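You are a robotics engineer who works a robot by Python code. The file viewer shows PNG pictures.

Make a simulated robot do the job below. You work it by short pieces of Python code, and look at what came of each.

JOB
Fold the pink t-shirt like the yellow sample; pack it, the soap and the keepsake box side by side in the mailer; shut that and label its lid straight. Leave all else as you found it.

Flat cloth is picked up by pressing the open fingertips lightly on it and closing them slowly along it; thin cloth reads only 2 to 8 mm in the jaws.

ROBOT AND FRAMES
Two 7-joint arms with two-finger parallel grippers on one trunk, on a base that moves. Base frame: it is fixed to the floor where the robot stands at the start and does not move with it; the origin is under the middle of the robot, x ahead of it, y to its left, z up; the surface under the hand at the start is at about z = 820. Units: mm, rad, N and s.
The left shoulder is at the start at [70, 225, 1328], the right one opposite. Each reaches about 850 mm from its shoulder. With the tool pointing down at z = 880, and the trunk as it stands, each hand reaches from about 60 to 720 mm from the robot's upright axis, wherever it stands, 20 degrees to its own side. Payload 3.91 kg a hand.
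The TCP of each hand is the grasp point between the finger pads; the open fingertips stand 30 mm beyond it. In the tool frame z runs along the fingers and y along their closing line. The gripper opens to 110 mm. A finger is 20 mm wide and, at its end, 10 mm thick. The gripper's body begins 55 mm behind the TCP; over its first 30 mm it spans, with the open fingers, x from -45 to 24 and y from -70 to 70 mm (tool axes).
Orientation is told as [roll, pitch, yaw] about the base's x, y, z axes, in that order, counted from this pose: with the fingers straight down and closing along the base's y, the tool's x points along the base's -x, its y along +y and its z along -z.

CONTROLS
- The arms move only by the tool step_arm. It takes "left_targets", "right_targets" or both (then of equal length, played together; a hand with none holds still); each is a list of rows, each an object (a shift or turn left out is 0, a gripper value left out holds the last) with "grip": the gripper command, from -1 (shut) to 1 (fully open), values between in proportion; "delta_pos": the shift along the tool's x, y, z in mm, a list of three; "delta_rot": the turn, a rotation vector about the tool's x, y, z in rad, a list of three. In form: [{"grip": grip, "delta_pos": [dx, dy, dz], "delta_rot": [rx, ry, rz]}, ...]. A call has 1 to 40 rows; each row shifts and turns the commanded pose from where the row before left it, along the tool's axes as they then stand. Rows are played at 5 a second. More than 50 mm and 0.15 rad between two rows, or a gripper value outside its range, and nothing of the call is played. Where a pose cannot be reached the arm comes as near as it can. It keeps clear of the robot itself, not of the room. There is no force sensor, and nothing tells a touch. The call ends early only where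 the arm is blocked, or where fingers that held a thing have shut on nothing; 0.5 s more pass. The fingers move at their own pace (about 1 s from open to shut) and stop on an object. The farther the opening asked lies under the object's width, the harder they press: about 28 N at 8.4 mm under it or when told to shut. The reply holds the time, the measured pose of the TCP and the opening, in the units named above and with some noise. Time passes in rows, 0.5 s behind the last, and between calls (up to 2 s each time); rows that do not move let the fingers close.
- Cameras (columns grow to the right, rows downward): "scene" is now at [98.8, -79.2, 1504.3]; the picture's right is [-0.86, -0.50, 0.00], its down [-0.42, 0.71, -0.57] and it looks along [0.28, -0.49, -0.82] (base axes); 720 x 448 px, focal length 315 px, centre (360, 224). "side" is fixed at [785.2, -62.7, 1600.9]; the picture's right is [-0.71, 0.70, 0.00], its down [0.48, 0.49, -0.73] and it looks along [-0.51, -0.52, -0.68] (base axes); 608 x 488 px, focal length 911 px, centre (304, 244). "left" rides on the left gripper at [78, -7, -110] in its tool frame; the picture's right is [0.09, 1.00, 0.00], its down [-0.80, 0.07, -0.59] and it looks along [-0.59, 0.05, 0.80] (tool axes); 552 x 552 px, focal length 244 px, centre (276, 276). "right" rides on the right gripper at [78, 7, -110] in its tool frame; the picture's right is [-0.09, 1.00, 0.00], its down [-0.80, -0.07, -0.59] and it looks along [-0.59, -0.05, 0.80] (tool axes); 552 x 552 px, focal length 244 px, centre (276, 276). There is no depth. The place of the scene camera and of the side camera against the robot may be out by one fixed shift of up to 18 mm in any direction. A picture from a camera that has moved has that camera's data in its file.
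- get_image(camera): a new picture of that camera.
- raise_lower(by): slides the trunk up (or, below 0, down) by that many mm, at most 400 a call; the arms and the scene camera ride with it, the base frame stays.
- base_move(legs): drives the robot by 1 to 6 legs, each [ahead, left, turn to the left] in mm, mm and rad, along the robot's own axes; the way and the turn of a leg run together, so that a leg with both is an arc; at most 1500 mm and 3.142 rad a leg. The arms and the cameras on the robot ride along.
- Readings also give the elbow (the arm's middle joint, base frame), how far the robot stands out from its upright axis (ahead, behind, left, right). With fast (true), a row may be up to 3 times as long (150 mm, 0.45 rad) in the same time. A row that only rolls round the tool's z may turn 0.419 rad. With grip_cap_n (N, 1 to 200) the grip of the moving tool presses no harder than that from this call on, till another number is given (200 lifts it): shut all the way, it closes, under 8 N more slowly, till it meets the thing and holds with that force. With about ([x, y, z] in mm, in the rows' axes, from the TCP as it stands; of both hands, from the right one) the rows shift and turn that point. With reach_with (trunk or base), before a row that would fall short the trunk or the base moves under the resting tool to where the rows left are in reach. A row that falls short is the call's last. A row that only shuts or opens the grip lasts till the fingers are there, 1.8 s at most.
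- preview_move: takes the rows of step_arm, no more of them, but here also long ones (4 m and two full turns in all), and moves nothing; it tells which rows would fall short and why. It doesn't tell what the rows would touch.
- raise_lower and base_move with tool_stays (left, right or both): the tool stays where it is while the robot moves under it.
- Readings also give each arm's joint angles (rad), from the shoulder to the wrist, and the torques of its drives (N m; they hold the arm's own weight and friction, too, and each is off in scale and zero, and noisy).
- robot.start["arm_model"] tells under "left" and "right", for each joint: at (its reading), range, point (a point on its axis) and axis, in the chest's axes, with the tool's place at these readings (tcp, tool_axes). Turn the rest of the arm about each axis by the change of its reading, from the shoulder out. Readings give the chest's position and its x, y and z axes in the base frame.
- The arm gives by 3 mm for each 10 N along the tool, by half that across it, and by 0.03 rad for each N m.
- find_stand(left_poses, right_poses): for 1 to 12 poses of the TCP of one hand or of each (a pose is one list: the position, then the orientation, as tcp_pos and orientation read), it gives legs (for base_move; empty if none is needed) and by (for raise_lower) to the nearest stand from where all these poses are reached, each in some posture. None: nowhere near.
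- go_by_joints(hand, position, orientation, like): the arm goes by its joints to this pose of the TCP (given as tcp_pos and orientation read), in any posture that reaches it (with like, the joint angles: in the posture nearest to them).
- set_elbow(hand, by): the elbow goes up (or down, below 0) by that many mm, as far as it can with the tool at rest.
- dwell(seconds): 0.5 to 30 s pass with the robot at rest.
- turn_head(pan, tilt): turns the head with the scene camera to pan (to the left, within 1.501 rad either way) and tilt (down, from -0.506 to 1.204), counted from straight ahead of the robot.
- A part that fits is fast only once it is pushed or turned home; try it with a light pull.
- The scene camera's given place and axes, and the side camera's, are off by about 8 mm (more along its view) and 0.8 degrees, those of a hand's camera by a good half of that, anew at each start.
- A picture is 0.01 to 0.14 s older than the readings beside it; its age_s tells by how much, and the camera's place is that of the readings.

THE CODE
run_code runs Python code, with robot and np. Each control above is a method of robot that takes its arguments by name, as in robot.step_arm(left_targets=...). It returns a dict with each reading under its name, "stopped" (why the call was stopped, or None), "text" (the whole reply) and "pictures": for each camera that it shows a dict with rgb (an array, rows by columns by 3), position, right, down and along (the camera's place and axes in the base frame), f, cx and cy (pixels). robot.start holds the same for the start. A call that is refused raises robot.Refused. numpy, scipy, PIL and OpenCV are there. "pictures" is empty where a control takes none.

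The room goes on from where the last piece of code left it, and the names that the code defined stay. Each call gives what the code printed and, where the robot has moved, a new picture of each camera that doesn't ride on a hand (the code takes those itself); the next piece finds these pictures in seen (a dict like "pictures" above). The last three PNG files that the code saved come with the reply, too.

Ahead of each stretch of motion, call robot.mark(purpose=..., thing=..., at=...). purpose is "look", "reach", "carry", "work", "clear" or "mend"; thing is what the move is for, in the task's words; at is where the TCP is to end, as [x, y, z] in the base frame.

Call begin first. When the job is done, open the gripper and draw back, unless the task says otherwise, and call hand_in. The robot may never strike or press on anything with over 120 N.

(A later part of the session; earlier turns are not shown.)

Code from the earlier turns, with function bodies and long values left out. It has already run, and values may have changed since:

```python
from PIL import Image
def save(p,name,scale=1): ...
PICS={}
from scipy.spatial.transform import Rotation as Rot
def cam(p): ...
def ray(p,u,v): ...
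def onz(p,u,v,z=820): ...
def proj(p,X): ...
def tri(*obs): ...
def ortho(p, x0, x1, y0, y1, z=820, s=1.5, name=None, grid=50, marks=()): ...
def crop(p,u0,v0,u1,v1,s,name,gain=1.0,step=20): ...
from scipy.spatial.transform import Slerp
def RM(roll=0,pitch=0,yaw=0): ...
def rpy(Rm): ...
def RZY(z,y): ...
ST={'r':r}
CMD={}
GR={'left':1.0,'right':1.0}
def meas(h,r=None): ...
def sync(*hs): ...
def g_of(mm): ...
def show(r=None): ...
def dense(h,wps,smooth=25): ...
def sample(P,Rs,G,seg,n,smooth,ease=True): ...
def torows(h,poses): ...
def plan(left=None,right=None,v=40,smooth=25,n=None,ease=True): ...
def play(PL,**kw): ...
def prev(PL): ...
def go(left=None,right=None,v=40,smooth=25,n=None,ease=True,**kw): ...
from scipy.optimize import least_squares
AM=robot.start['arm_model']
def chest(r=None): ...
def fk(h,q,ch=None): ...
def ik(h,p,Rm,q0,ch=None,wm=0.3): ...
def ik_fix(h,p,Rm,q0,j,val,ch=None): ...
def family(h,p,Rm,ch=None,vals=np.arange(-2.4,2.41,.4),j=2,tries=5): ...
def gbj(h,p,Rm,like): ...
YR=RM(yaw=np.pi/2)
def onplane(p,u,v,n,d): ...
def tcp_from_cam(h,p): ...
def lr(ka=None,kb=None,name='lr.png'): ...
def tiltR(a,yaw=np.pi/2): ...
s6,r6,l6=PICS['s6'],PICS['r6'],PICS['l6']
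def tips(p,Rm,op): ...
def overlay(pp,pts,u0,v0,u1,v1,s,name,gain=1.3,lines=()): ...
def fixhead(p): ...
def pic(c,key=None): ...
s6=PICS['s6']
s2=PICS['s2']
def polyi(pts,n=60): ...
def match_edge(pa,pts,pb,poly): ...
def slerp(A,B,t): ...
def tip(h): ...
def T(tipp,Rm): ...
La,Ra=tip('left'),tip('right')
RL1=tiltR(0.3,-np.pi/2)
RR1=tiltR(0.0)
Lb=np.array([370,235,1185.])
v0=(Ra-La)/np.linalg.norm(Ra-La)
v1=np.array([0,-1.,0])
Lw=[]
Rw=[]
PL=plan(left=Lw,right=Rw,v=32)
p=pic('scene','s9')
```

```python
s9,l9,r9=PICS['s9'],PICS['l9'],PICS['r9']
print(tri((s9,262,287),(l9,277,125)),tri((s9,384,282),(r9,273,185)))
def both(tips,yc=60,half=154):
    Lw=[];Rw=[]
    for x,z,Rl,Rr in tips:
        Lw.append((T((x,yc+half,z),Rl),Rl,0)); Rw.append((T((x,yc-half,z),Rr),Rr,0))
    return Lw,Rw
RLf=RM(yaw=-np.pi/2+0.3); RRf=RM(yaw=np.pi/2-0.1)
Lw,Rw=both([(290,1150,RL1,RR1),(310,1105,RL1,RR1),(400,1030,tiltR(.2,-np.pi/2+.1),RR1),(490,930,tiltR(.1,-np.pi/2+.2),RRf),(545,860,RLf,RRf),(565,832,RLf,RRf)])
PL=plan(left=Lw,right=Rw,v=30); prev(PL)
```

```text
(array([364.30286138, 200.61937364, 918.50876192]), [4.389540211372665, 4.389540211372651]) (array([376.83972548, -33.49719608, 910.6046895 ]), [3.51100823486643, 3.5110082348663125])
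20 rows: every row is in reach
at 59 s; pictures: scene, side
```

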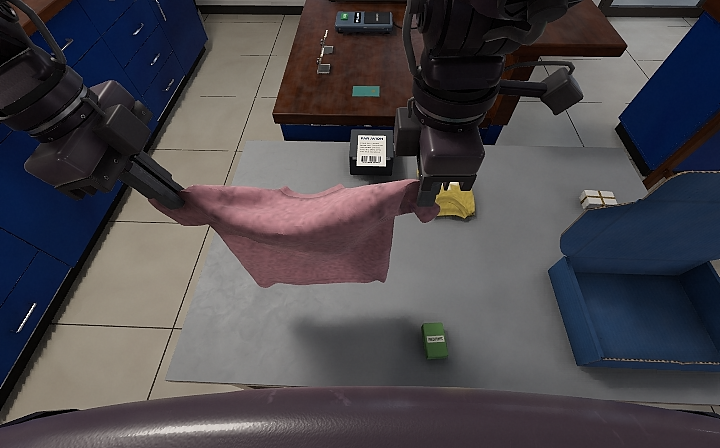

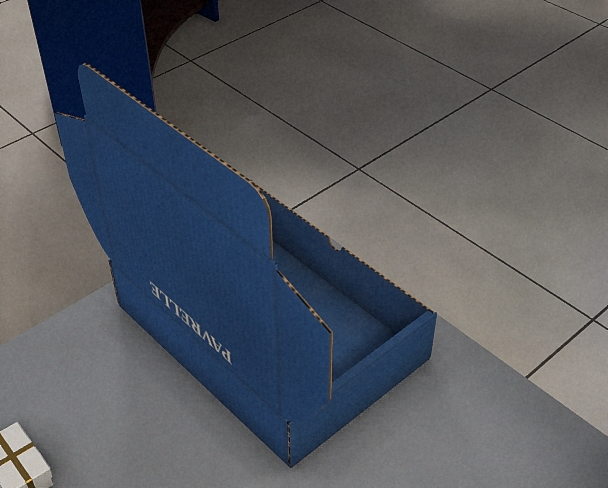

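```python
Lw,Rw=both([(280,1128,RL1,RR1),(292,1082,RL1,RR1),(385,1005,tiltR(.2,-np.pi/2+.1),RR1),(485,912,tiltR(.1,-np.pi/2+.2),RRf),(538,855,RLf,RRf),(558,830,RLf,RRf)],yc=60,half=155)
PL=plan(left=Lw,right=Rw,v=24); rr=prev(PL)
if 'every row' in rr['text']:
    robot.mark(purpose='work',thing='pink t-shirt',at=[558,-95,860])
    play(PL);show()
    p=pic('scene','s10'); ortho(p,200,700,-200,330,825,2,'o1.png')
    a,b=lr('l10','r10')
```

```text
24 rows: left hand would fall short: row 5, 6 (row 5: joint 4, 5 at its end (1 is at the shoulder); short by 6.0 mm and 0.0 rad; another posture of the arm reaches the last pose; with reach_with the robot looks for a place from which the rows are in reach)
at 59 s; pictures: scene, side
```

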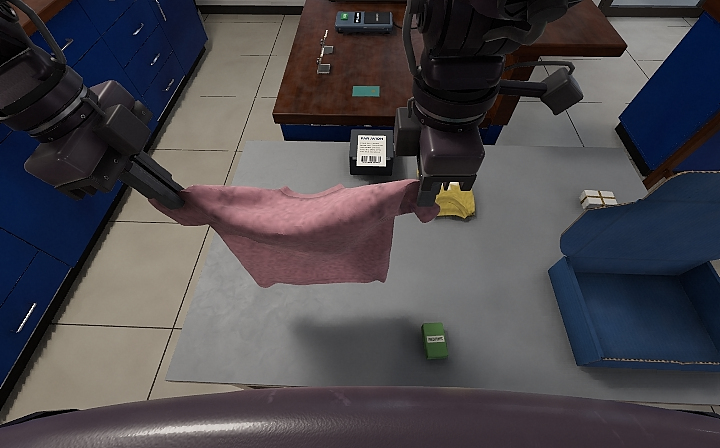

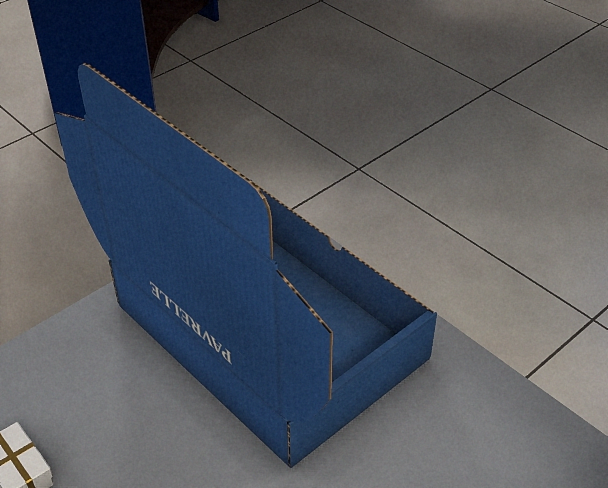

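```python
def Ry(a): return Rot.from_rotvec([0,a,0]).as_matrix()
def Rx(a): return Rot.from_rotvec([a,0,0]).as_matrix()
def Rz(a): return Rot.from_rotvec([0,0,a]).as_matrix()
Lw,Rw=both([(282,1128,Ry(.12)@RL1,Ry(.12)@RR1),(292,1082,Ry(.15)@RL1,Ry(.15)@RR1),(385,1005,Ry(.15)@tiltR(.2,-np.pi/2+.1),Ry(.15)@RR1),(485,912,Ry(.1)@tiltR(.1,-np.pi/2+.2),Ry(.1)@RRf),(538,855,RLf,RRf),(558,830,RLf,RRf)],yc=60,half=155)
PL=plan(left=Lw,right=Rw,v=24); rr=prev(PL)
if 'every row' in rr['text']:
    robot.mark(purpose='work',thing='pink t-shirt',at=[558,-95,860])
    play(PL);show()
    p=pic('scene','s10'); ortho(p,200,700,-200,330,825,2,'o1.png')
    a,b=lr('l10','r10')
```

```text
24 rows: every row is in reach
t 65.3 stopped None | base [-1.6, 1.9, 0.001] chest z 1327.7
left [558.5 214.8 859.5] [-0.004, -0.004, -1.274] open 3.4 err [ 0.5 -0.2 -0.5] elbow [348.0, 333.0, 1291.0] q [1.48, 0.42, -2.2, 1.14, -0.92, 0.18, 1.1]
right [558.4 -94.6 859.3] [0.003, 0.004, 1.473] open 2.4 err [ 0.4  0.4 -0.7] elbow [367.0, -248.0, 1286.0] q [1.47, 0.13, -2.23, 1.03, -0.93, 0.23, 1.11]
at 65 s; pictures: scene, side, o1.png, lr.png
```

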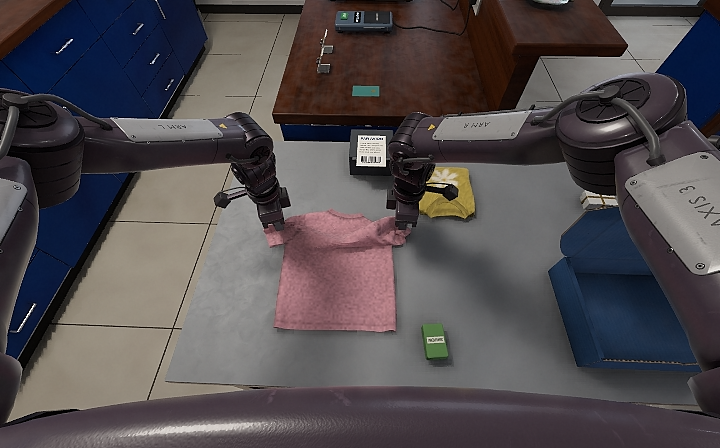

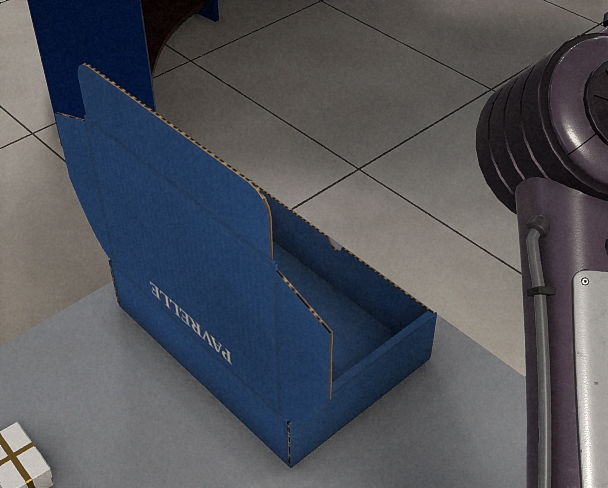

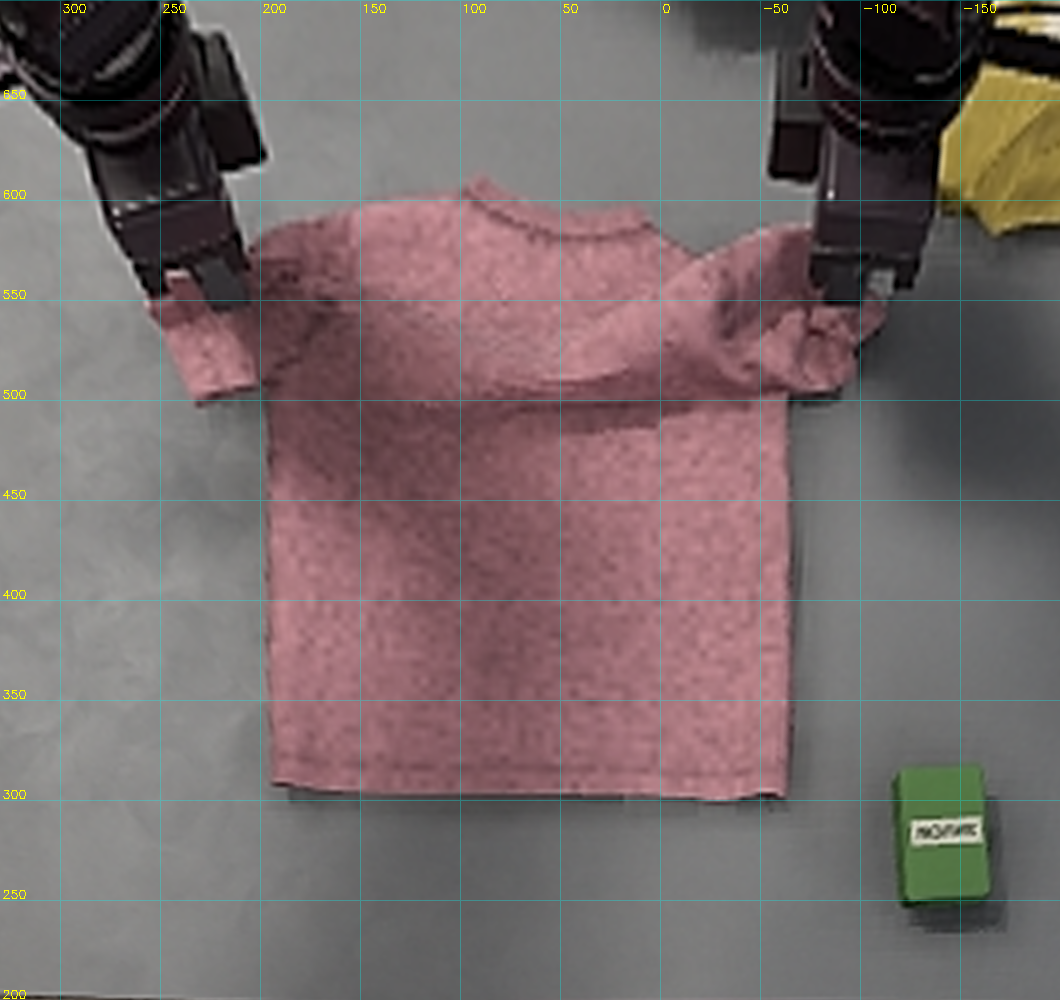

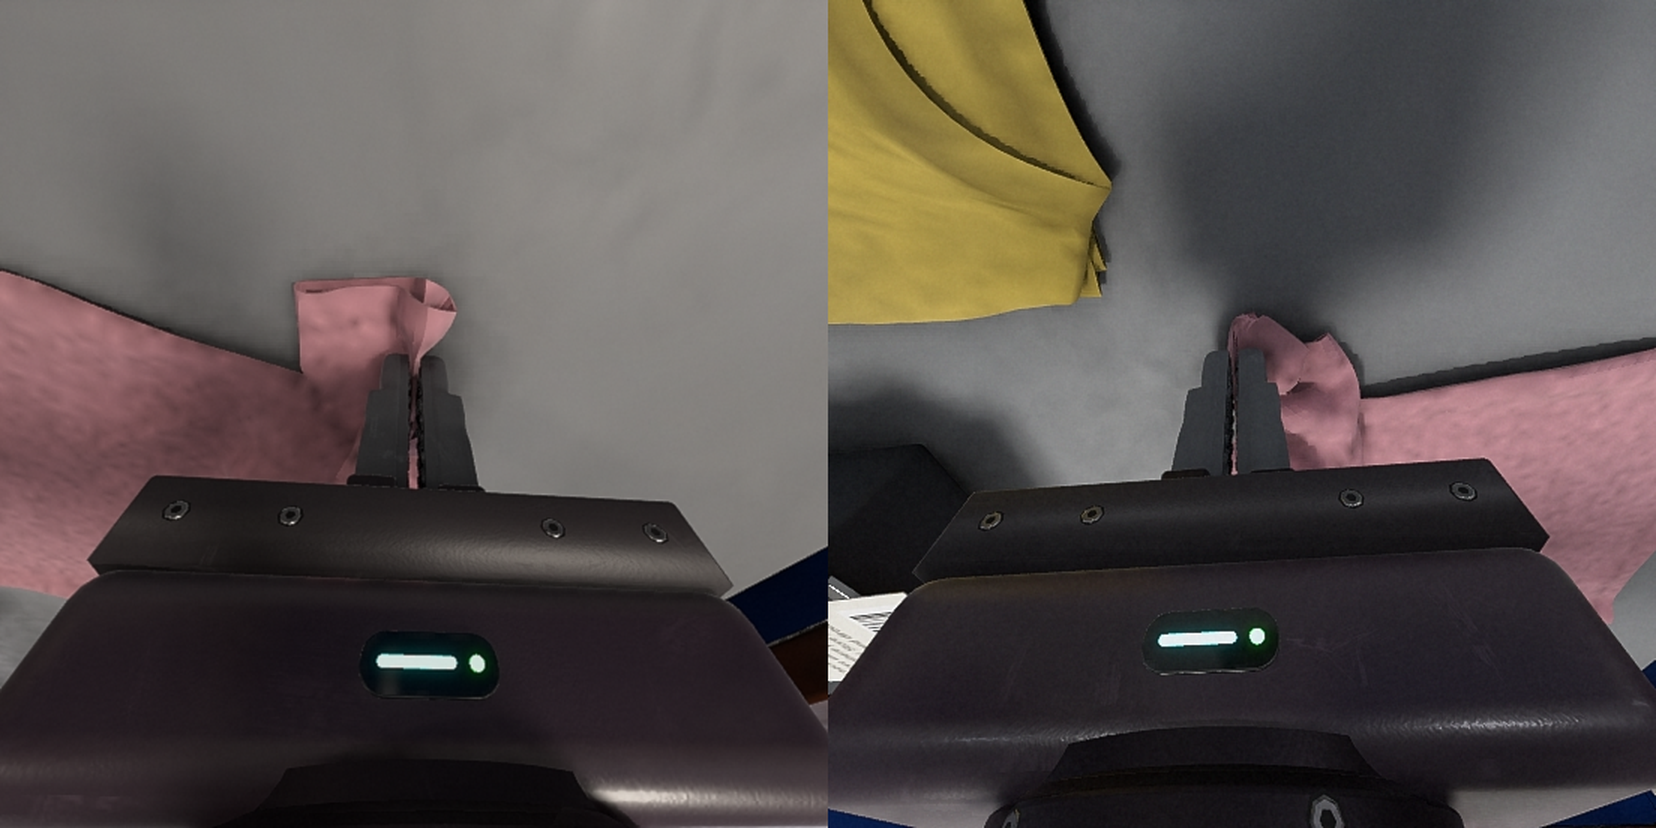

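```python
robot.mark(purpose='clear',thing='pink t-shirt',at=[540,-105,960])
Rq=Ry(.25)@RRf
go(right=[(T((566,-108,836),Rq),Rq,0)],n=3)
go(right=[(T((566,-108,836),Rq),Rq,36)],n=1)
go(right=[(T((575,-112,880),Rq),Rq,40),((500,-80,975),YR,46)],v=35)
```

```text
t 69.0 stopped None | base [-1.6, 1.9, 0.001] chest z 1327.9
left [558.6 214.8 859.7] [-0.002, -0.004, -1.274] open 3.4 err [ 0.6 -0.2 -0.3] elbow [348.0, 334.0, 1291.0] q [1.48, 0.42, -2.2, 1.14, -0.92, 0.18, 1.1]
right [ 575.2 -107.9  863.8] [0.244, 0.028, 1.473] open 2.4 err [ 1.8  0.1 -1.3] elbow [322.0, -203.0, 1166.0] q [0.93, -0.06, -0.12, 0.35, -1.05, -1.47, -0.32]
t 70.8 stopped None | base [-1.6, 1.9, 0.001] chest z 1327.9
left [558.7 214.8 859.6] [-0.004, -0.004, -1.274] open 3.4 err [ 0.7 -0.2 -0.4] elbow [348.0, 333.0, 1291.0] q [1.48, 0.42, -2.2, 1.14, -0.92, 0.18, 1.1]
right [ 573.9 -108.1  864.5] [0.248, 0.03, 1.473] open 35.4 err [ 0.5 -0.1 -0.6] elbow [322.0, -203.0, 1166.0] q [0.93, -0.06, -0.12, 0.35, -1.06, -1.48, -0.3]
t 71.9 stopped None | base [-1.6, 1.9, 0.001] chest z 1328.4
left [558.8 215.  859.5] [-0.004, -0.004, -1.274] open 3.4 err [ 0.8  0.  -0.5] elbow [348.0, 333.0, 1292.0] q [1.48, 0.42, -2.2, 1.13, -0.92, 0.19, 1.1]
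right [ 570.4 -106.2  914.6] [0.215, 0.019, 1.489] open 41.5 err [ 70.4 -26.2 -60.4] elbow [328.0, -200.0, 1176.0] q [0.97, -0.09, 0.04, 0.4, -1.48, -1.64, 0.06]
at 72 s; pictures: scene, side
```

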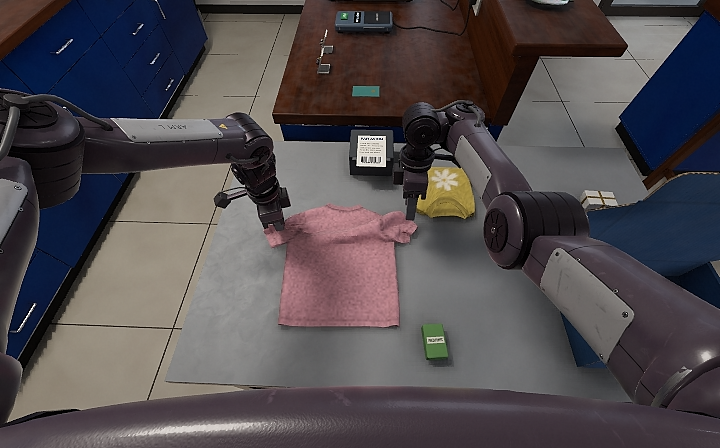

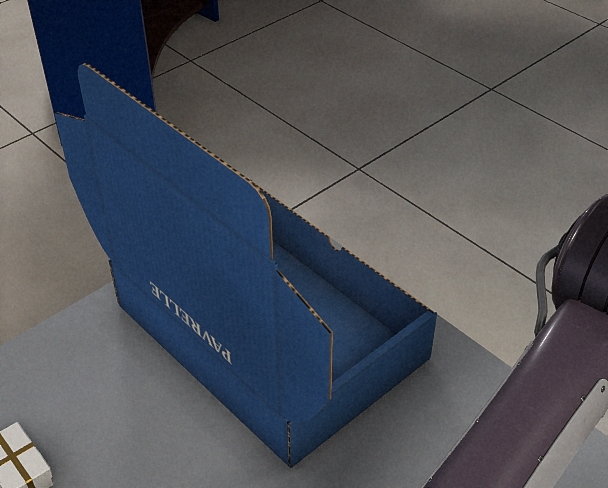

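```python
p=pic('scene','s11'); ortho(p,250,680,-200,330,825,2,'o1.png')
b=pic('right','r11'); save(b,'r.png',1.6); ortho(b,250,680,-200,330,825,2,'o2.png')
```

```text
at 72 s; pictures: o1.png, r.png, o2.png
```

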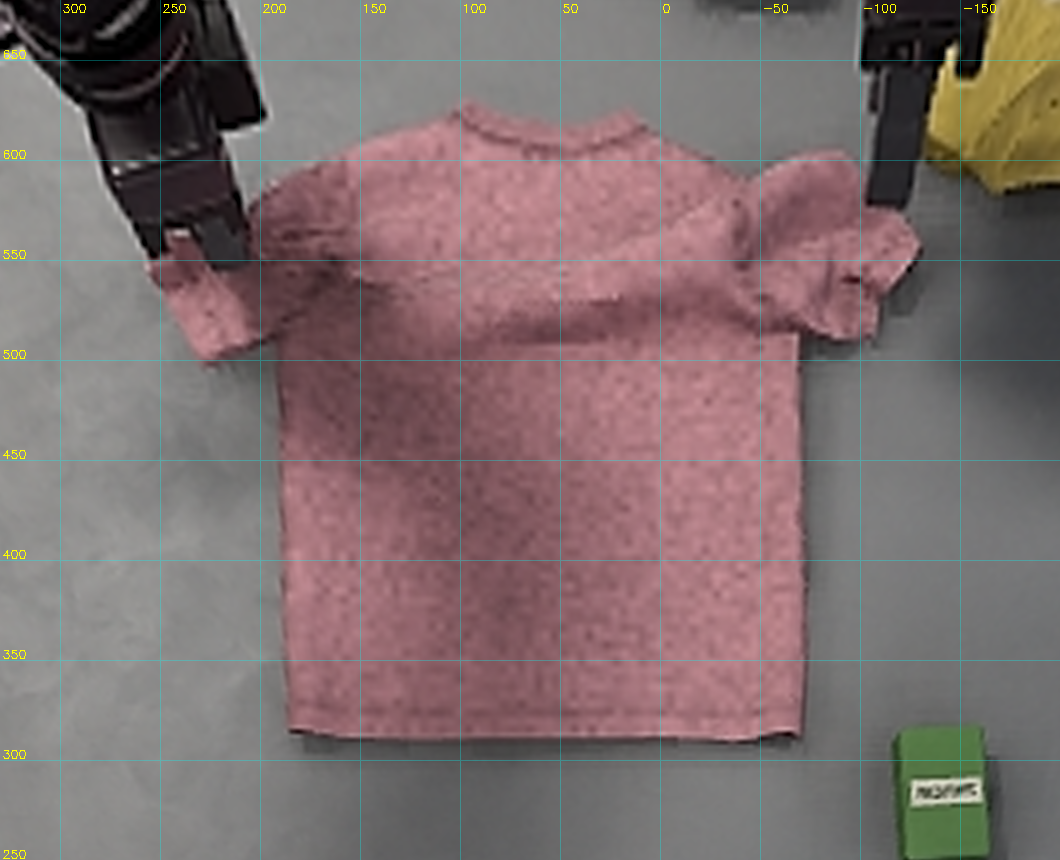

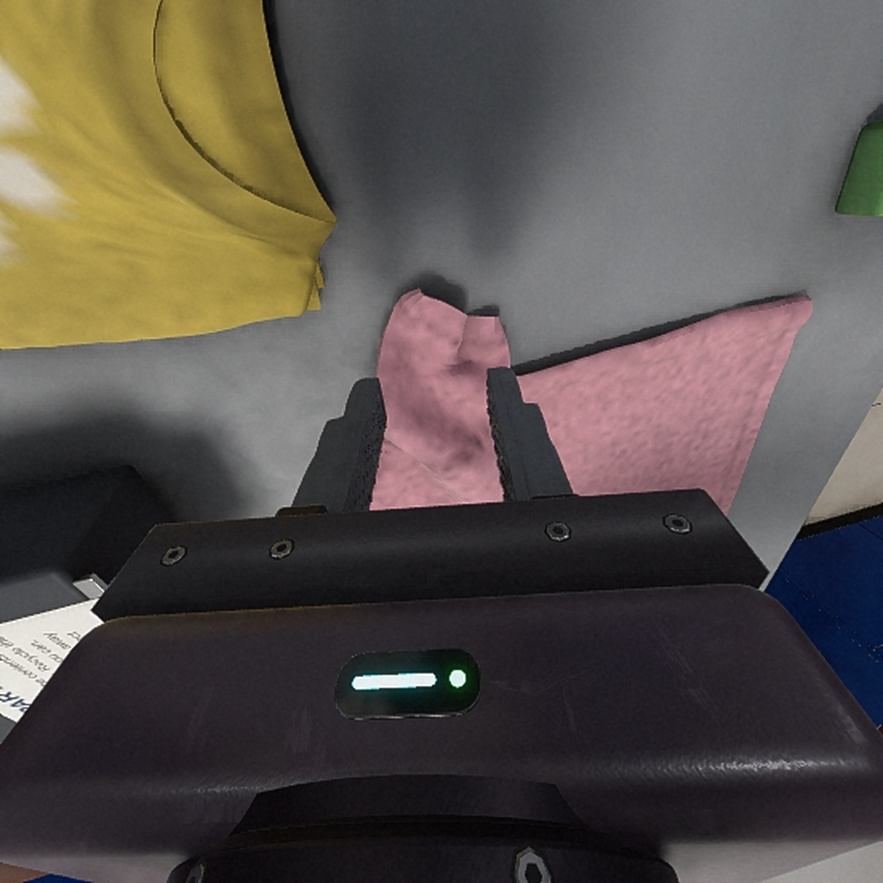

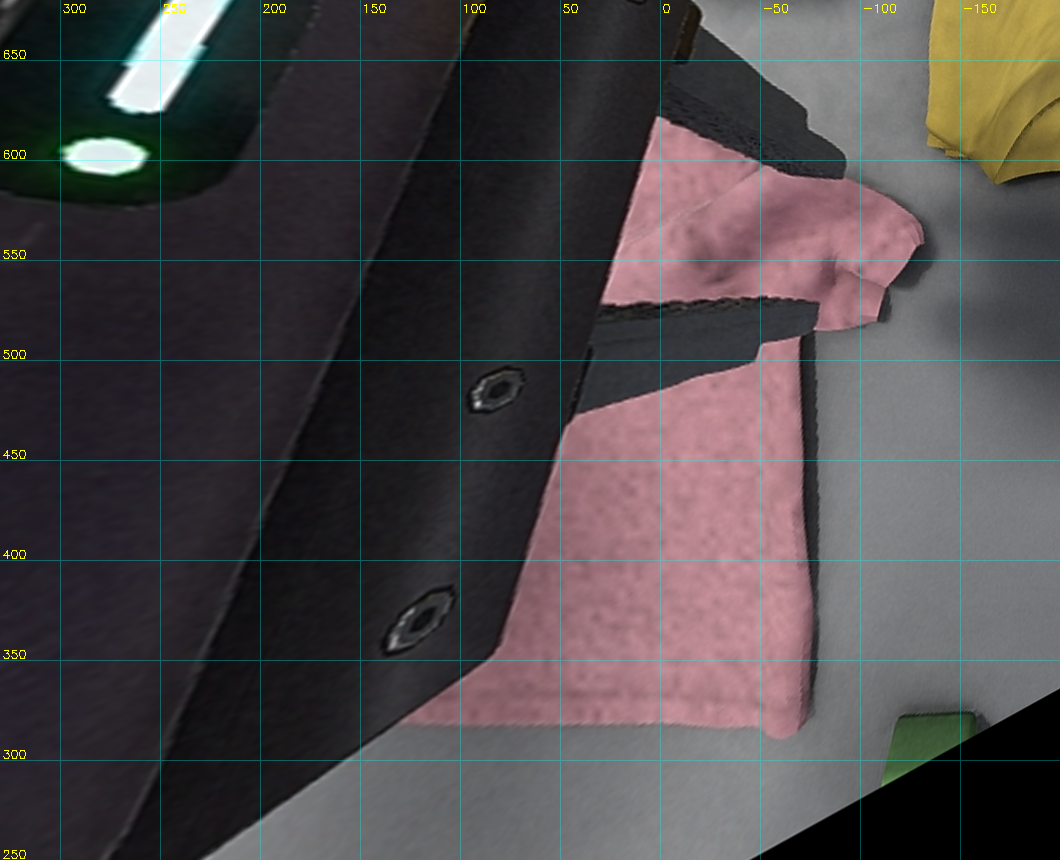

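```python
print(ST['r']['text'][:400])
sync('right'); GR['right']=g_of(41.5)
def play(PL,**kw):
    n=len(next(iter(PL.values())))
    for i in range(0,n,40):
        a={h+'_targets':torows(h,PL[h][i:i+40]) for h in PL}
        r=robot.step_arm(**a,**kw); ST['r']=r
        for h in PL:
            p,Rm,g=PL[h][min(i+40,n)-1]; CMD[h]=(p,Rm); GR[h]=g
        extra=[l for l in r['text'].split('\n') if not any(l.startswith(k) for k in ('time','left_','right_','trunk','robot x','stands','chest','head'))]
        if extra: print('NOTE',extra)
        if r['stopped'] or any(np.linalg.norm(meas(h)[0]-CMD[h][0])>14 for h in PL):
            print('STOPPED/SHORT',r['stopped']); show(); sync(*PL.keys()); raise RuntimeError('short')
    return r
s0=PICS['s0']; r11=PICS['r11']; r10=PICS['r10']
print(tri((r9,136,122),(s2,416,212),(l9,332.5,276)))
print(tri((r9,43.5,118.5),(s2,417.5,167)))
i1=ortho(r9,570,800,-320,-110,835,3,None,grid=25); i2=ortho(s2,570,800,-320,-110,835,3,None,grid=25)
Image.fromarray(np.hstack([i1,i2])).save('o1.png')
i1=ortho(r11,570,800,-320,-110,835,3,None,grid=25); i2=ortho(l6,570,800,-320,-110,835,3,None,grid=25)
Image.fromarray(np.hstack([i1,i2])).save('o2.png')
crop(l9,320,235,415,300,10,'c1.png',step=10)
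```

```text
time: 71.9
left_tcp_pos: [558.8, 215.0, 859.5]
left_orientation: [-0.004, -0.004, -1.274]
left_opening: 3.4
left_joint angles: [1.48, 0.422, -2.199, 1.134, -0.92, 0.187, 1.1]
left_joint torques: [17.72, -0.13, 5.42, -1.36, 0.22, -0.14, -0.01]
left_elbow: [348.0, 333.0, 1292.0]
right_tcp_pos: [570.4, -106.2, 914.6]
right_orientation: [0.215, 0.019, 1.489]
right_opening: 41.5
right_joint angles: [0.
(array([ 542.55069315, -126.70336147,  927.6021638 ]), [17.8493092050938, 17.430422158169822, 6.644140610658084])
(array([ 780.25795561, -153.45492777,  800.83362458]), [3.851514622147475, 3.8515146221473855])
at 72 s; pictures: o1.png, o2.png, c1.png
```

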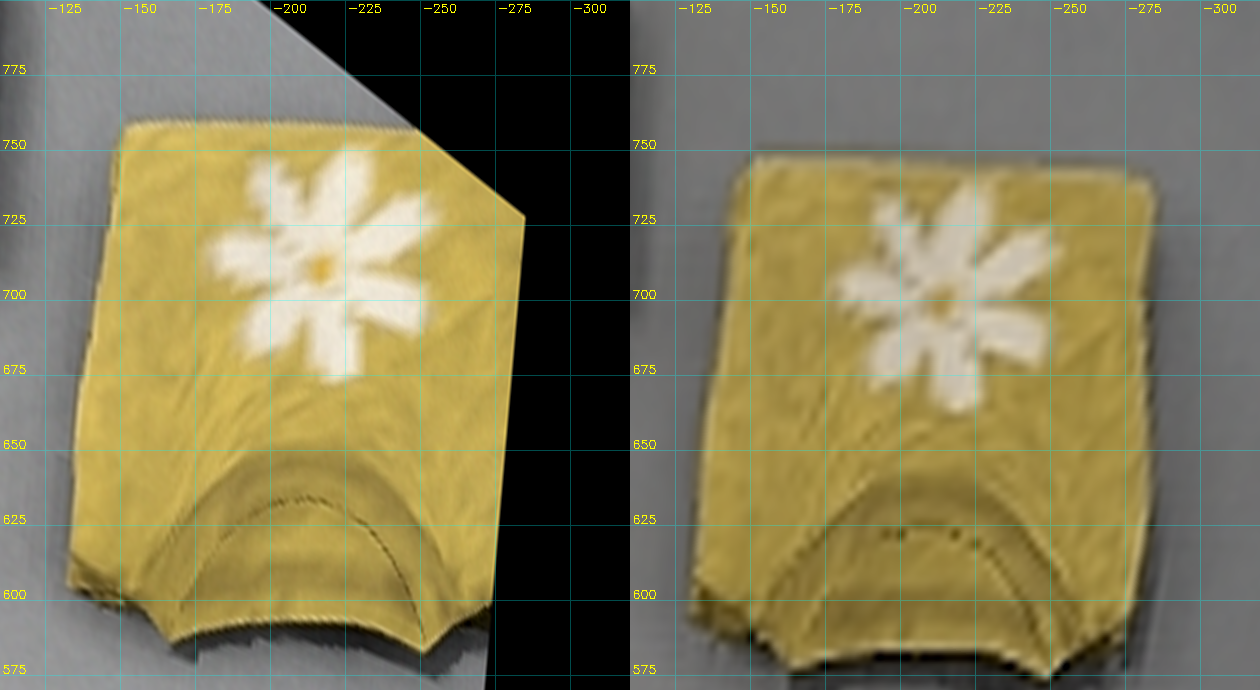

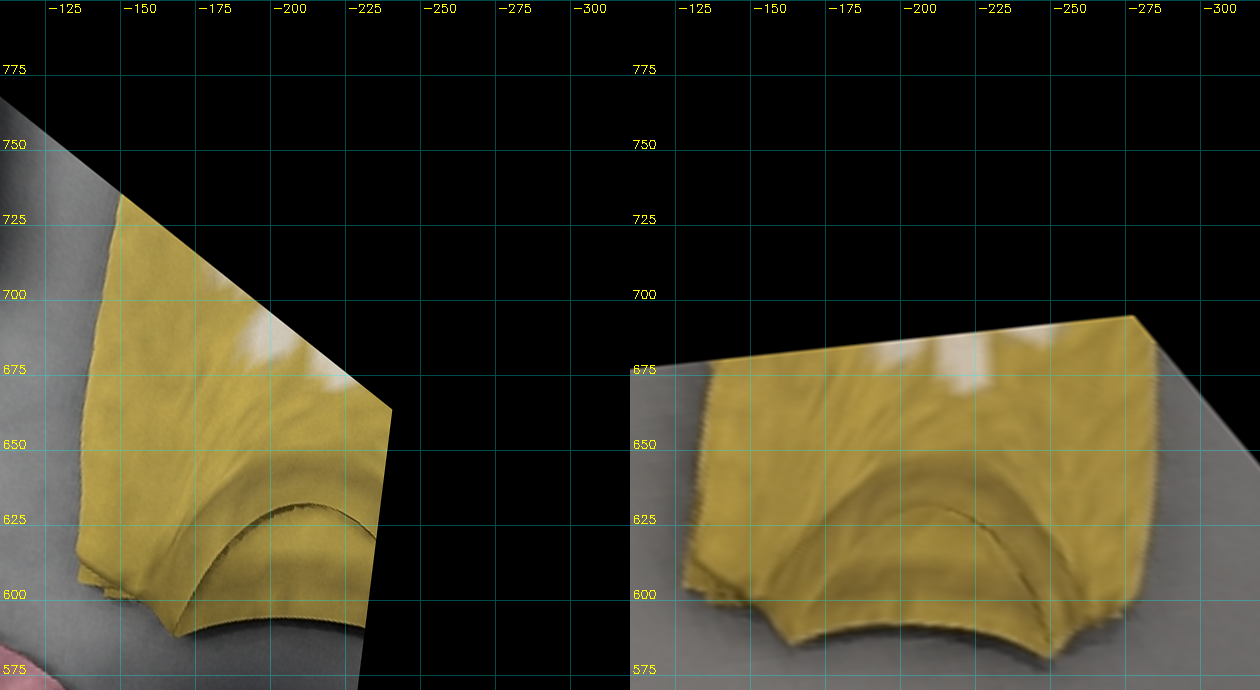

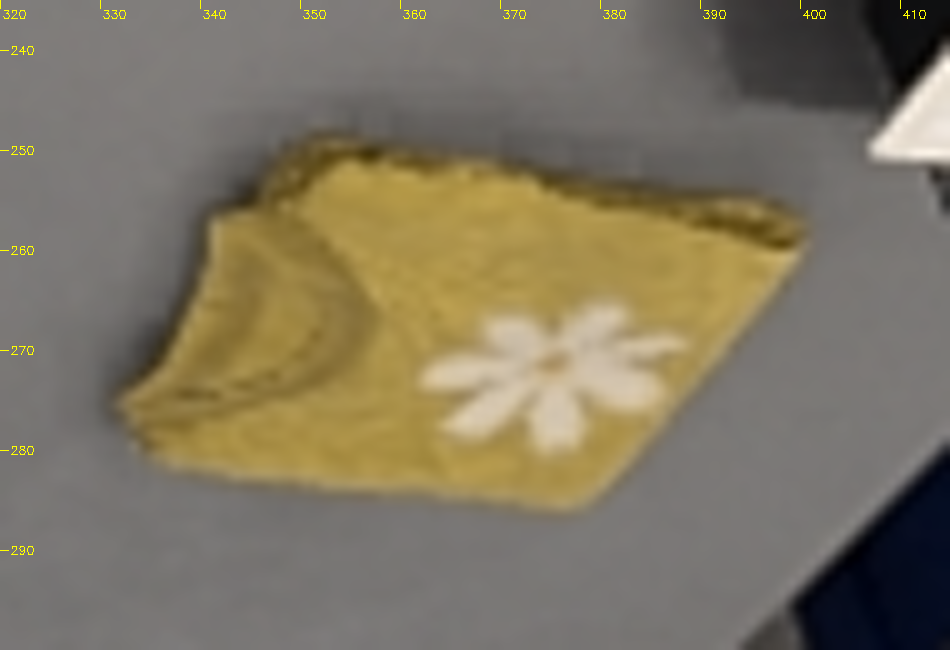

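```python
def unfix(p):
    o,r_,d,a,f,cx,cy=cam(p); M=np.stack([r_,d,a],1)@Rot.from_rotvec([-2.6/315,-5.6/315,0]).as_matrix().T
    q=dict(p); q['right'],q['down'],q['along']=M[:,0],M[:,1],M[:,2]; q['fixed']=False; return q
def adj(p,x):
    o,r_,d,a,f,cx,cy=cam(p); M=np.stack([r_,d,a],1); q=dict(p); q['position']=o+M@x[:3]; M=M@Rot.from_rotvec(x[3:]).as_matrix()
    q['right'],q['down'],q['along']=M[:,0],M[:,1],M[:,2]; return q
s11=PICS['s11']
obs=[]
Pr,Rr_=np.array([396.3,-30.2,985.3]),RM(0.007,-0.95,1.566)
for t,uv in(((-10,-30.45,30),(365.3,243.3)),((10,-30.45,30),(370.7,247.0)),((-10,30.45,30),(365.2,273.3))): obs.append((s6,Pr+Rr_@np.array(t),np.array(uv)))
obs.append((s6,np.array([450.2,109.4,1234.8]),np.array([275.3,126.3])))
obs.append((PICS['s3'],np.array([449.9-64,176.8,969.5]),np.array([270,264.8])))
obs.append((PICS['s3'],np.array([484.4-64,-20.2,954.7]),np.array([376,251.5])))
obs.append((s2,np.array([711,-217,835.]),proj(s2,[700,-214,835])))
obs.append((s2,np.array([586.5,-166,835.]),proj(s2,[576.5,-163,835])))
obs.append((s2,np.array([581.5,-251,835.]),proj(s2,[573,-249,835])))
obs.append((s2,np.array([736.6,40.3,822.]),np.array([349.8,175])))
obs.append((s2,np.array([493.5,179,829.5]),np.array([289.3,250.2])))
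obs.append((s2,np.array([417.5,172.5,836]),np.array([287,278])))
obs.append((s2,np.array([323,32.2,825.6]),np.array([349,322])))
obs.append((s2,np.array([472.9,-22.7,828]),np.array([373.5,257])))
def f(x): return np.r_[np.concatenate([proj(adj(unfix(p),x),X)-uv for p,X,uv in obs]),x[:3]/15,x[3:]/0.03]
s=least_squares(f,np.zeros(6)); HX=s.x; print(HX,s.fun[:-6].reshape(-1,2).round(1).tolist())
for k in list(PICS):
    if k[0]=='s' and k[1].isdigit(): PICS[k]=adj(unfix(PICS[k]),HX)
def pic(c,key=None):
    p=robot.get_image(camera=c)['pictures'][c]
    if c=='scene': p=adj(p,HX)
    if key: PICS[key]=p
    return p
s0,s2,s3,s6,s11=[PICS[k] for k in('s0','s2','s3','s6','s11')]
ortho(s11,280,680,-160,300,825,2.4,'o1.png',grid=25)
a=pic('left','l11'); ortho(a,280,680,-160,300,825,2.4,'o2.png',grid=25)
```

```text
[ 2.71694887e-01  9.69422587e+00 -1.87694221e-01  1.09915438e-02
 -1.62746137e-02  1.04354540e-03] [[-0.9, 0.7], [-0.3, 1.2], [-0.7, 0.4], [0.9, -0.8], [-0.8, 0.2], [-0.3, 0.6], [-0.3, -0.5], [0.1, -1.1], [-0.5, -0.7], [0.3, 0.3], [0.7, -0.5], [1.0, 0.0], [0.3, -0.3], [0.6, 0.5]]
at 72 s; pictures: o1.png, o2.png
```

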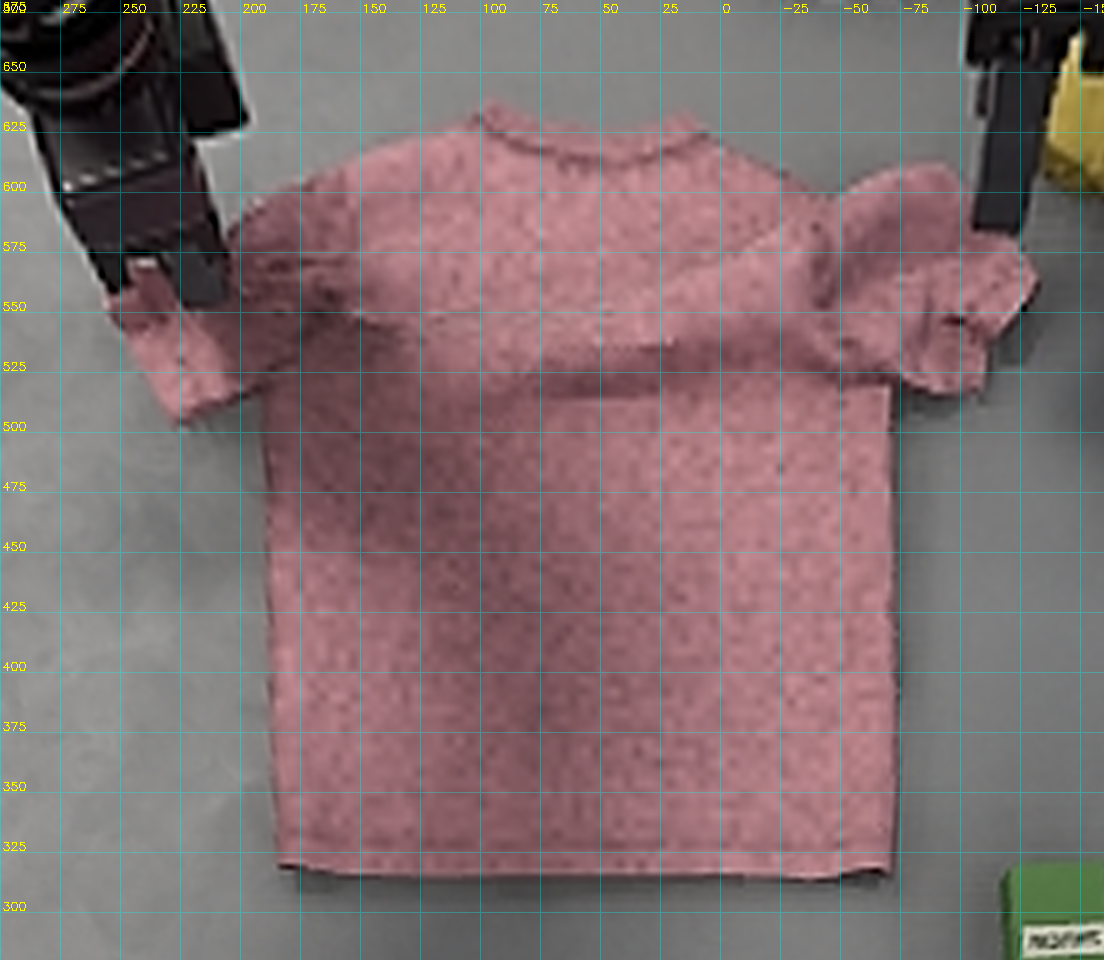

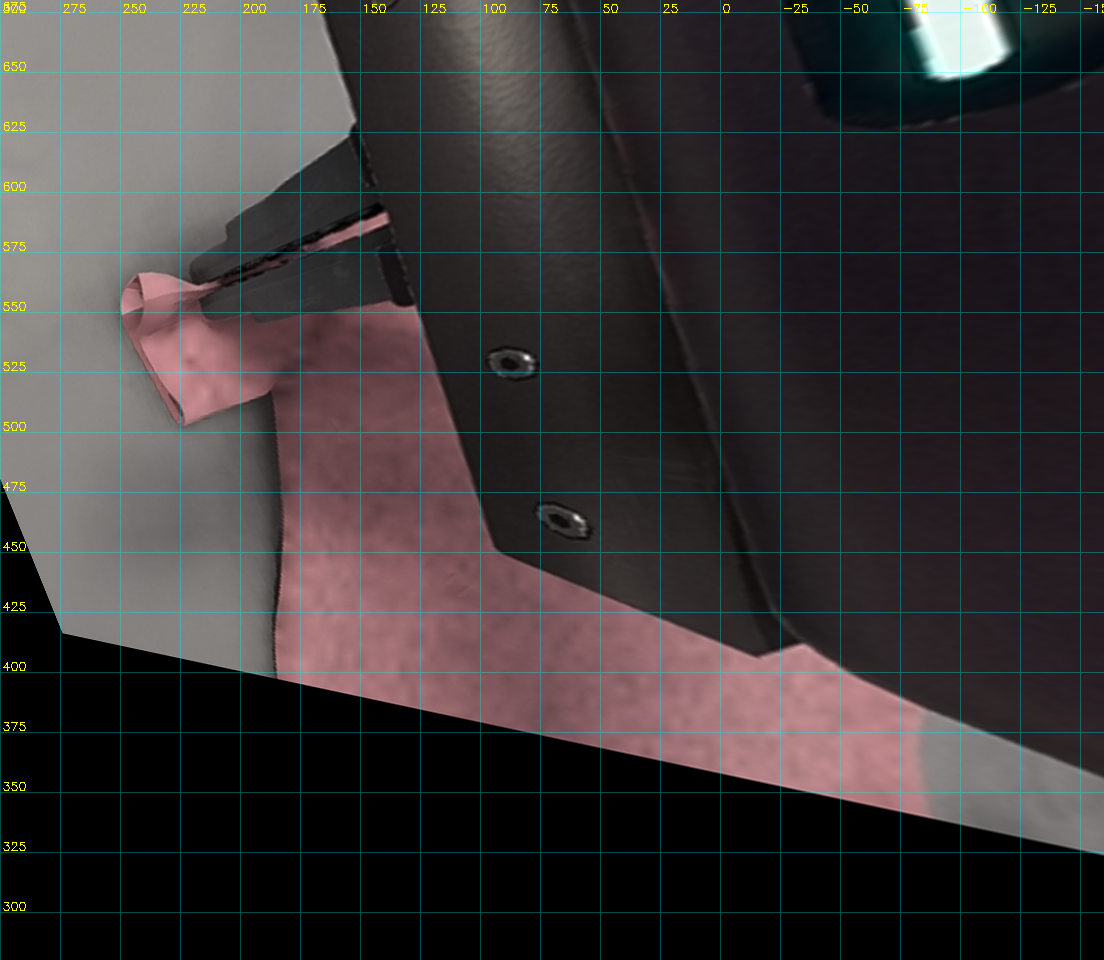

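```python
YP=RM(yaw=np.pi)
family('right',(335,175,950),YP);print()
family('right',(335,178,852),YP);print()
family('right',(335,80,856),YP);print()
q0=np.array(ST['r']['right_joint angles'])
q1,e=ik_fix('right',np.array([335,150,970.]),YP,np.array([1.7,-.1,-2.,1.6,-1.1,.1,0]),2,-1.9);print(q1,e)
for t in np.linspace(0,1,9):
    p,Rm,pts=fk('right',q0+t*(q1-q0)); print(p.round(),rpy(Rm).round(2),pts[3].round(),pts[4].round())
print(robot.set_elbow.__doc__)
```

```text
right [ 1.61 -0.4  -2.    1.35 -1.14  0.13  0.2 ] [ 343.  -88. 1330.]
right [ 0.37 -0.28 -1.2   1.43  0.8  -1.91 -2.71] [ 181. -122. 1067.]
right [ 0.15 -0.37 -0.8   1.48 -0.48 -1.88 -1.82] [ 127. -100. 1059.]

right [ 0.95 -0.34 -1.6   0.96 -1.35 -0.58 -0.33] [ 298. -104. 1168.]
right [ 0.69 -0.33 -1.2   0.92 -1.42 -1.03 -0.58] [ 256. -107. 1119.]

right [ 1.64 -0.33 -2.4   1.55 -0.72  0.08  0.32] [ 353. -111. 1333.]
right [ 1.3  -0.08 -2.    1.47 -1.14 -0.23 -0.01] [ 357. -179. 1240.]
right [ 0.97  0.01 -1.6   1.39 -1.41 -0.59 -0.23] [ 320. -205. 1158.]
right [ 0.26 -0.13 -1.2   1.38  1.47 -1.77  2.87] [ 157. -165. 1046.]
right [ 0.03 -0.06 -0.8   1.6  -0.21 -1.67 -2.13] [  97. -188. 1031.]

[ 1.59016307 -0.28043747 -1.9         1.46784096 -1.23732553  0.04943855
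  0.18329359] 3.6606602910010665e-13
[ 568. -103.  917.] [0.21 0.02 1.49] [ 331. -197. 1176.] [ 605. -177. 1098.]
[618. -53. 979.] [-0.02 -0.02  1.57] [ 340. -185. 1196.] [ 620. -131. 1178.]
[ 642.   14. 1041.] [-0.23 -0.05  1.73] [ 348. -173. 1217.] [ 613.  -73. 1249.]
[ 635.   89. 1092.] [-0.39 -0.05  1.94] [ 353. -161. 1237.] [ 585.   -8. 1304.]
[ 596.  162. 1119.] [-0.49 -0.01  2.19] [ 356. -151. 1256.] [ 538.   54. 1336.]
[ 533.  215. 1116.] [-0.5   0.05  2.45] [ 358. -141. 1274.] [ 482.  107. 1342.]
[ 460.  237. 1082.] [-0.41  0.09  2.72] [ 358. -133. 1292.] [ 423.  143. 1323.]
[ 390.  215. 1027.] [-0.23  0.08  2.96] [ 358. -126. 1310.] [ 371.  158. 1285.]
[335. 150. 970.] [-0.    0.    3.14] [ 356. -120. 1327.] [ 331.  149. 1235.]
None
at 72 s; pictures: none, as the robot has not moved
```

```python
c,C=chest()
def margin(h,q):
    rg=np.array(AM[h]['range']); return np.minimum(q-rg[:,0],rg[:,1]-q)[:6].min()
def best(h,p,Rm,ch,q0=None):
    q0=np.array([1.4,0.1,-2.,1.4,-1.1,0,0]) if q0 is None else q0
    out=[]
    for v in np.arange(-2.4,-1.3,.15):
        q,e=ik_fix(h,np.array(p,float),Rm,q0,2,v,ch)
        if e<1: out.append((round(margin(h,q),2),q.round(2).tolist()))
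    return max(out) if out else None
for dz in(0,-80,-160):
  for dy in(0,60):
    ch=(c+np.array([0,dy,dz]),C)
    print(dz,dy,best('right',(338,178,852),YP,ch),best('left',(540,10,860),RM(yaw=-3.5),ch),'|',best('right',(550,105,865),RM(yaw=3.5),ch),best('left',(338,-65,852),RM(yaw=-np.pi),ch))
r9=PICS['r9'];l9=PICS['l9']
print(tri((r9,406,42),(l9,182,159)),tri((r9,404.5,68),(l9,165,145)),tri((r9,386,183),(l9,127,15)))
```

```text
0 0 (np.float64(0.07), [0.89, -0.33, -1.5, 0.93, -1.38, -0.68, -0.4]) (np.float64(0.34), [1.38, -0.06, -2.1, 0.86, -1.05, 0.17, -0.9]) | None (np.float64(0.3), [1.37, -0.1, -2.1, 1.5, -1.05, -0.16, 0.03])
0 60 (np.float64(0.21), [1.23, -0.19, -1.95, 1.3, -1.18, -0.24, -0.06]) (np.float64(0.13), [1.12, -0.27, -1.35, 0.35, -1.25, -0.46, -1.43]) | (np.float64(0.14), [1.14, -0.26, -1.35, 0.33, -1.25, -0.43, -1.45]) (np.float64(0.18), [1.11, -0.2, -1.8, 1.21, -1.28, -0.38, -0.17])
-80 0 (np.float64(0.05), [1.34, -0.35, -1.8, 1.21, -1.35, -0.16, 0.0]) (np.float64(0.37), [1.59, 0.01, -2.1, 1.1, -1.1, 0.24, -0.78]) | None (np.float64(0.29), [1.66, -0.11, -2.1, 1.7, -1.03, 0.02, 0.23])
-80 60 (np.float64(0.21), [1.5, -0.19, -1.95, 1.52, -1.2, -0.05, 0.14]) (np.float64(0.23), [1.48, -0.17, -1.95, 0.83, -1.24, 0.17, -0.88]) | (np.float64(0.23), [1.56, -0.17, -2.1, 0.87, -1.14, 0.32, -0.81]) (np.float64(0.17), [1.5, -0.23, -1.95, 1.46, -1.21, -0.03, 0.13])
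-160 0 (np.float64(0.05), [1.64, -0.35, -1.8, 1.38, -1.33, 0.1, 0.16]) (np.float64(0.32), [1.88, -0.01, -2.25, 1.29, -0.99, 0.48, -0.6]) | (np.float64(0.04), [1.68, -0.36, -2.1, 0.7, -1.26, 0.5, -0.81]) (np.float64(0.33), [1.81, -0.05, -1.95, 1.82, -1.14, 0.14, 0.28])
-160 60 (np.float64(0.21), [1.82, -0.2, -1.95, 1.67, -1.12, 0.2, 0.3]) (np.float64(0.25), [1.76, -0.15, -2.1, 1.05, -1.17, 0.43, -0.69]) | (np.float64(0.27), [1.76, -0.13, -2.1, 1.03, -1.17, 0.44, -0.73]) (np.float64(0.16), [1.82, -0.24, -1.95, 1.62, -1.12, 0.22, 0.3])
(array([ -41.93617674, -246.47840667,  263.30715148]), [15.90579930742209, 15.905799307422155]) (array([ -72.64152496, -183.38513074,  270.27674717]), [6.470913480706769, 6.470913480706724]) (array([-78.39689009, 187.59136999, 270.60876577]), [6.550883573835643, 6.550883573835665])
at 72 s; pictures: none, as the robot has not moved
```

```python
robot.mark(purpose='clear',thing='pink t-shirt',at=[530,235,1030])
go(left=[(CMD['left'][0],None,34)],n=1)
PL=plan(left=[((562,218,905),None,34),((530,235,1030),RM(yaw=-2.6),30)],v=45); prev(PL); play(PL); show()
q0=np.array(ST['r']['right_joint angles'])
q1,e=ik_fix('right',np.array([350,20,1050.]),RM(yaw=2.9),np.array([1.7,-.1,-2.,1.6,-1.1,.1,0]),2,-2.0);print(q1,e)
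for t in np.linspace(0,1,9):
    p,Rm,pts=fk('right',q0+t*(q1-q0)); print(p.round(),rpy(Rm).round(2),pts[3].round(),pts[4].round())
p=pic('scene','s12'); ortho(p,280,680,-160,300,825,2.4,'o1.png',grid=25)
a=pic('left','l12'); ortho(a,280,680,-160,300,825,2.4,'o2.png',grid=25)
```

```text
NOTE ["left joints allow a turn about the tool's z of: [4.363, -2.269]"]
t 72.8 stopped None | base [-1.6, 1.9, 0.001] chest z 1328.4
left [558.6 214.7 859.2] [-0.004, -0.004, -1.274] open 34.3 err [ 0.6 -0.3 -0.8] elbow [348.1, 333.0, 1291.0] q [1.48, 0.42, -2.2, 1.13, -0.92, 0.19, 1.1]
right [ 570.3 -106.5  914.4] [0.216, 0.019, 1.487] open 41.5 err [-0.1 -0.3 -0.2] elbow [328.0, -201.0, 1176.0] q [0.97, -0.08, 0.04, 0.4, -1.48, -1.64, 0.06]
13 rows: every row is in reach
NOTE ["left joints allow a turn about the tool's z of: [2.967, -3.142]"]
t 75.9 stopped None | base [-1.6, 1.9, 0.001] chest z 1328.0
left [ 531.   235.3 1029.6] [-0.002, 0.002, -2.599] open 31.3 err [ 1.   0.3 -0.4] elbow [308.0, 394.0, 1400.0] q [1.91, 0.65, -2.2, 1.58, -1.16, 0.26, -0.13]
right [ 570.2 -106.3  914.4] [0.216, 0.021, 1.487] open 41.5 err [-0.2 -0.1 -0.2] elbow [328.0, -201.0, 1176.0] q [0.97, -0.09, 0.04, 0.39, -1.48, -1.65, 0.06]
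[ 1.99347202  0.11867122 -2.          1.99126535 -1.06089356  0.23426638
  0.5134637 ] 8.997168025225131e-14
[ 567. -104.  916.] [0.21 0.02 1.49] [ 330. -197. 1176.] [ 605. -177. 1097.]
[ 654.  -77. 1022.] [-0.13 -0.03  1.49] [ 348. -199. 1209.] [ 630. -154. 1221.]
[ 697.  -21. 1134.] [-0.44 -0.08  1.61] [ 361. -202. 1244.] [ 617. -109. 1330.]
[ 688.   54. 1223.] [-0.69 -0.08  1.83] [ 369. -205. 1278.] [ 573.  -53. 1407.]
[ 638.  129. 1265.] [-0.82 -0.    2.09] [ 373. -209. 1312.] [ 513.    3. 1443.]
[ 563.  179. 1250.] [-0.79  0.1   2.37] [ 373. -215. 1346.] [ 451.   44. 1440.]
[ 485.  180. 1189.] [-0.62  0.16  2.63] [ 369. -221. 1380.] [ 398.   62. 1407.]
[ 415.  124. 1111.] [-0.33  0.12  2.83] [ 362. -229. 1412.] [ 360.   52. 1360.]
[ 350.   20. 1050.] [ 0.  -0.   2.9] [ 350. -238. 1444.] [ 333.   15. 1313.]
at 76 s; pictures: scene, side, o1.png, o2.png
```

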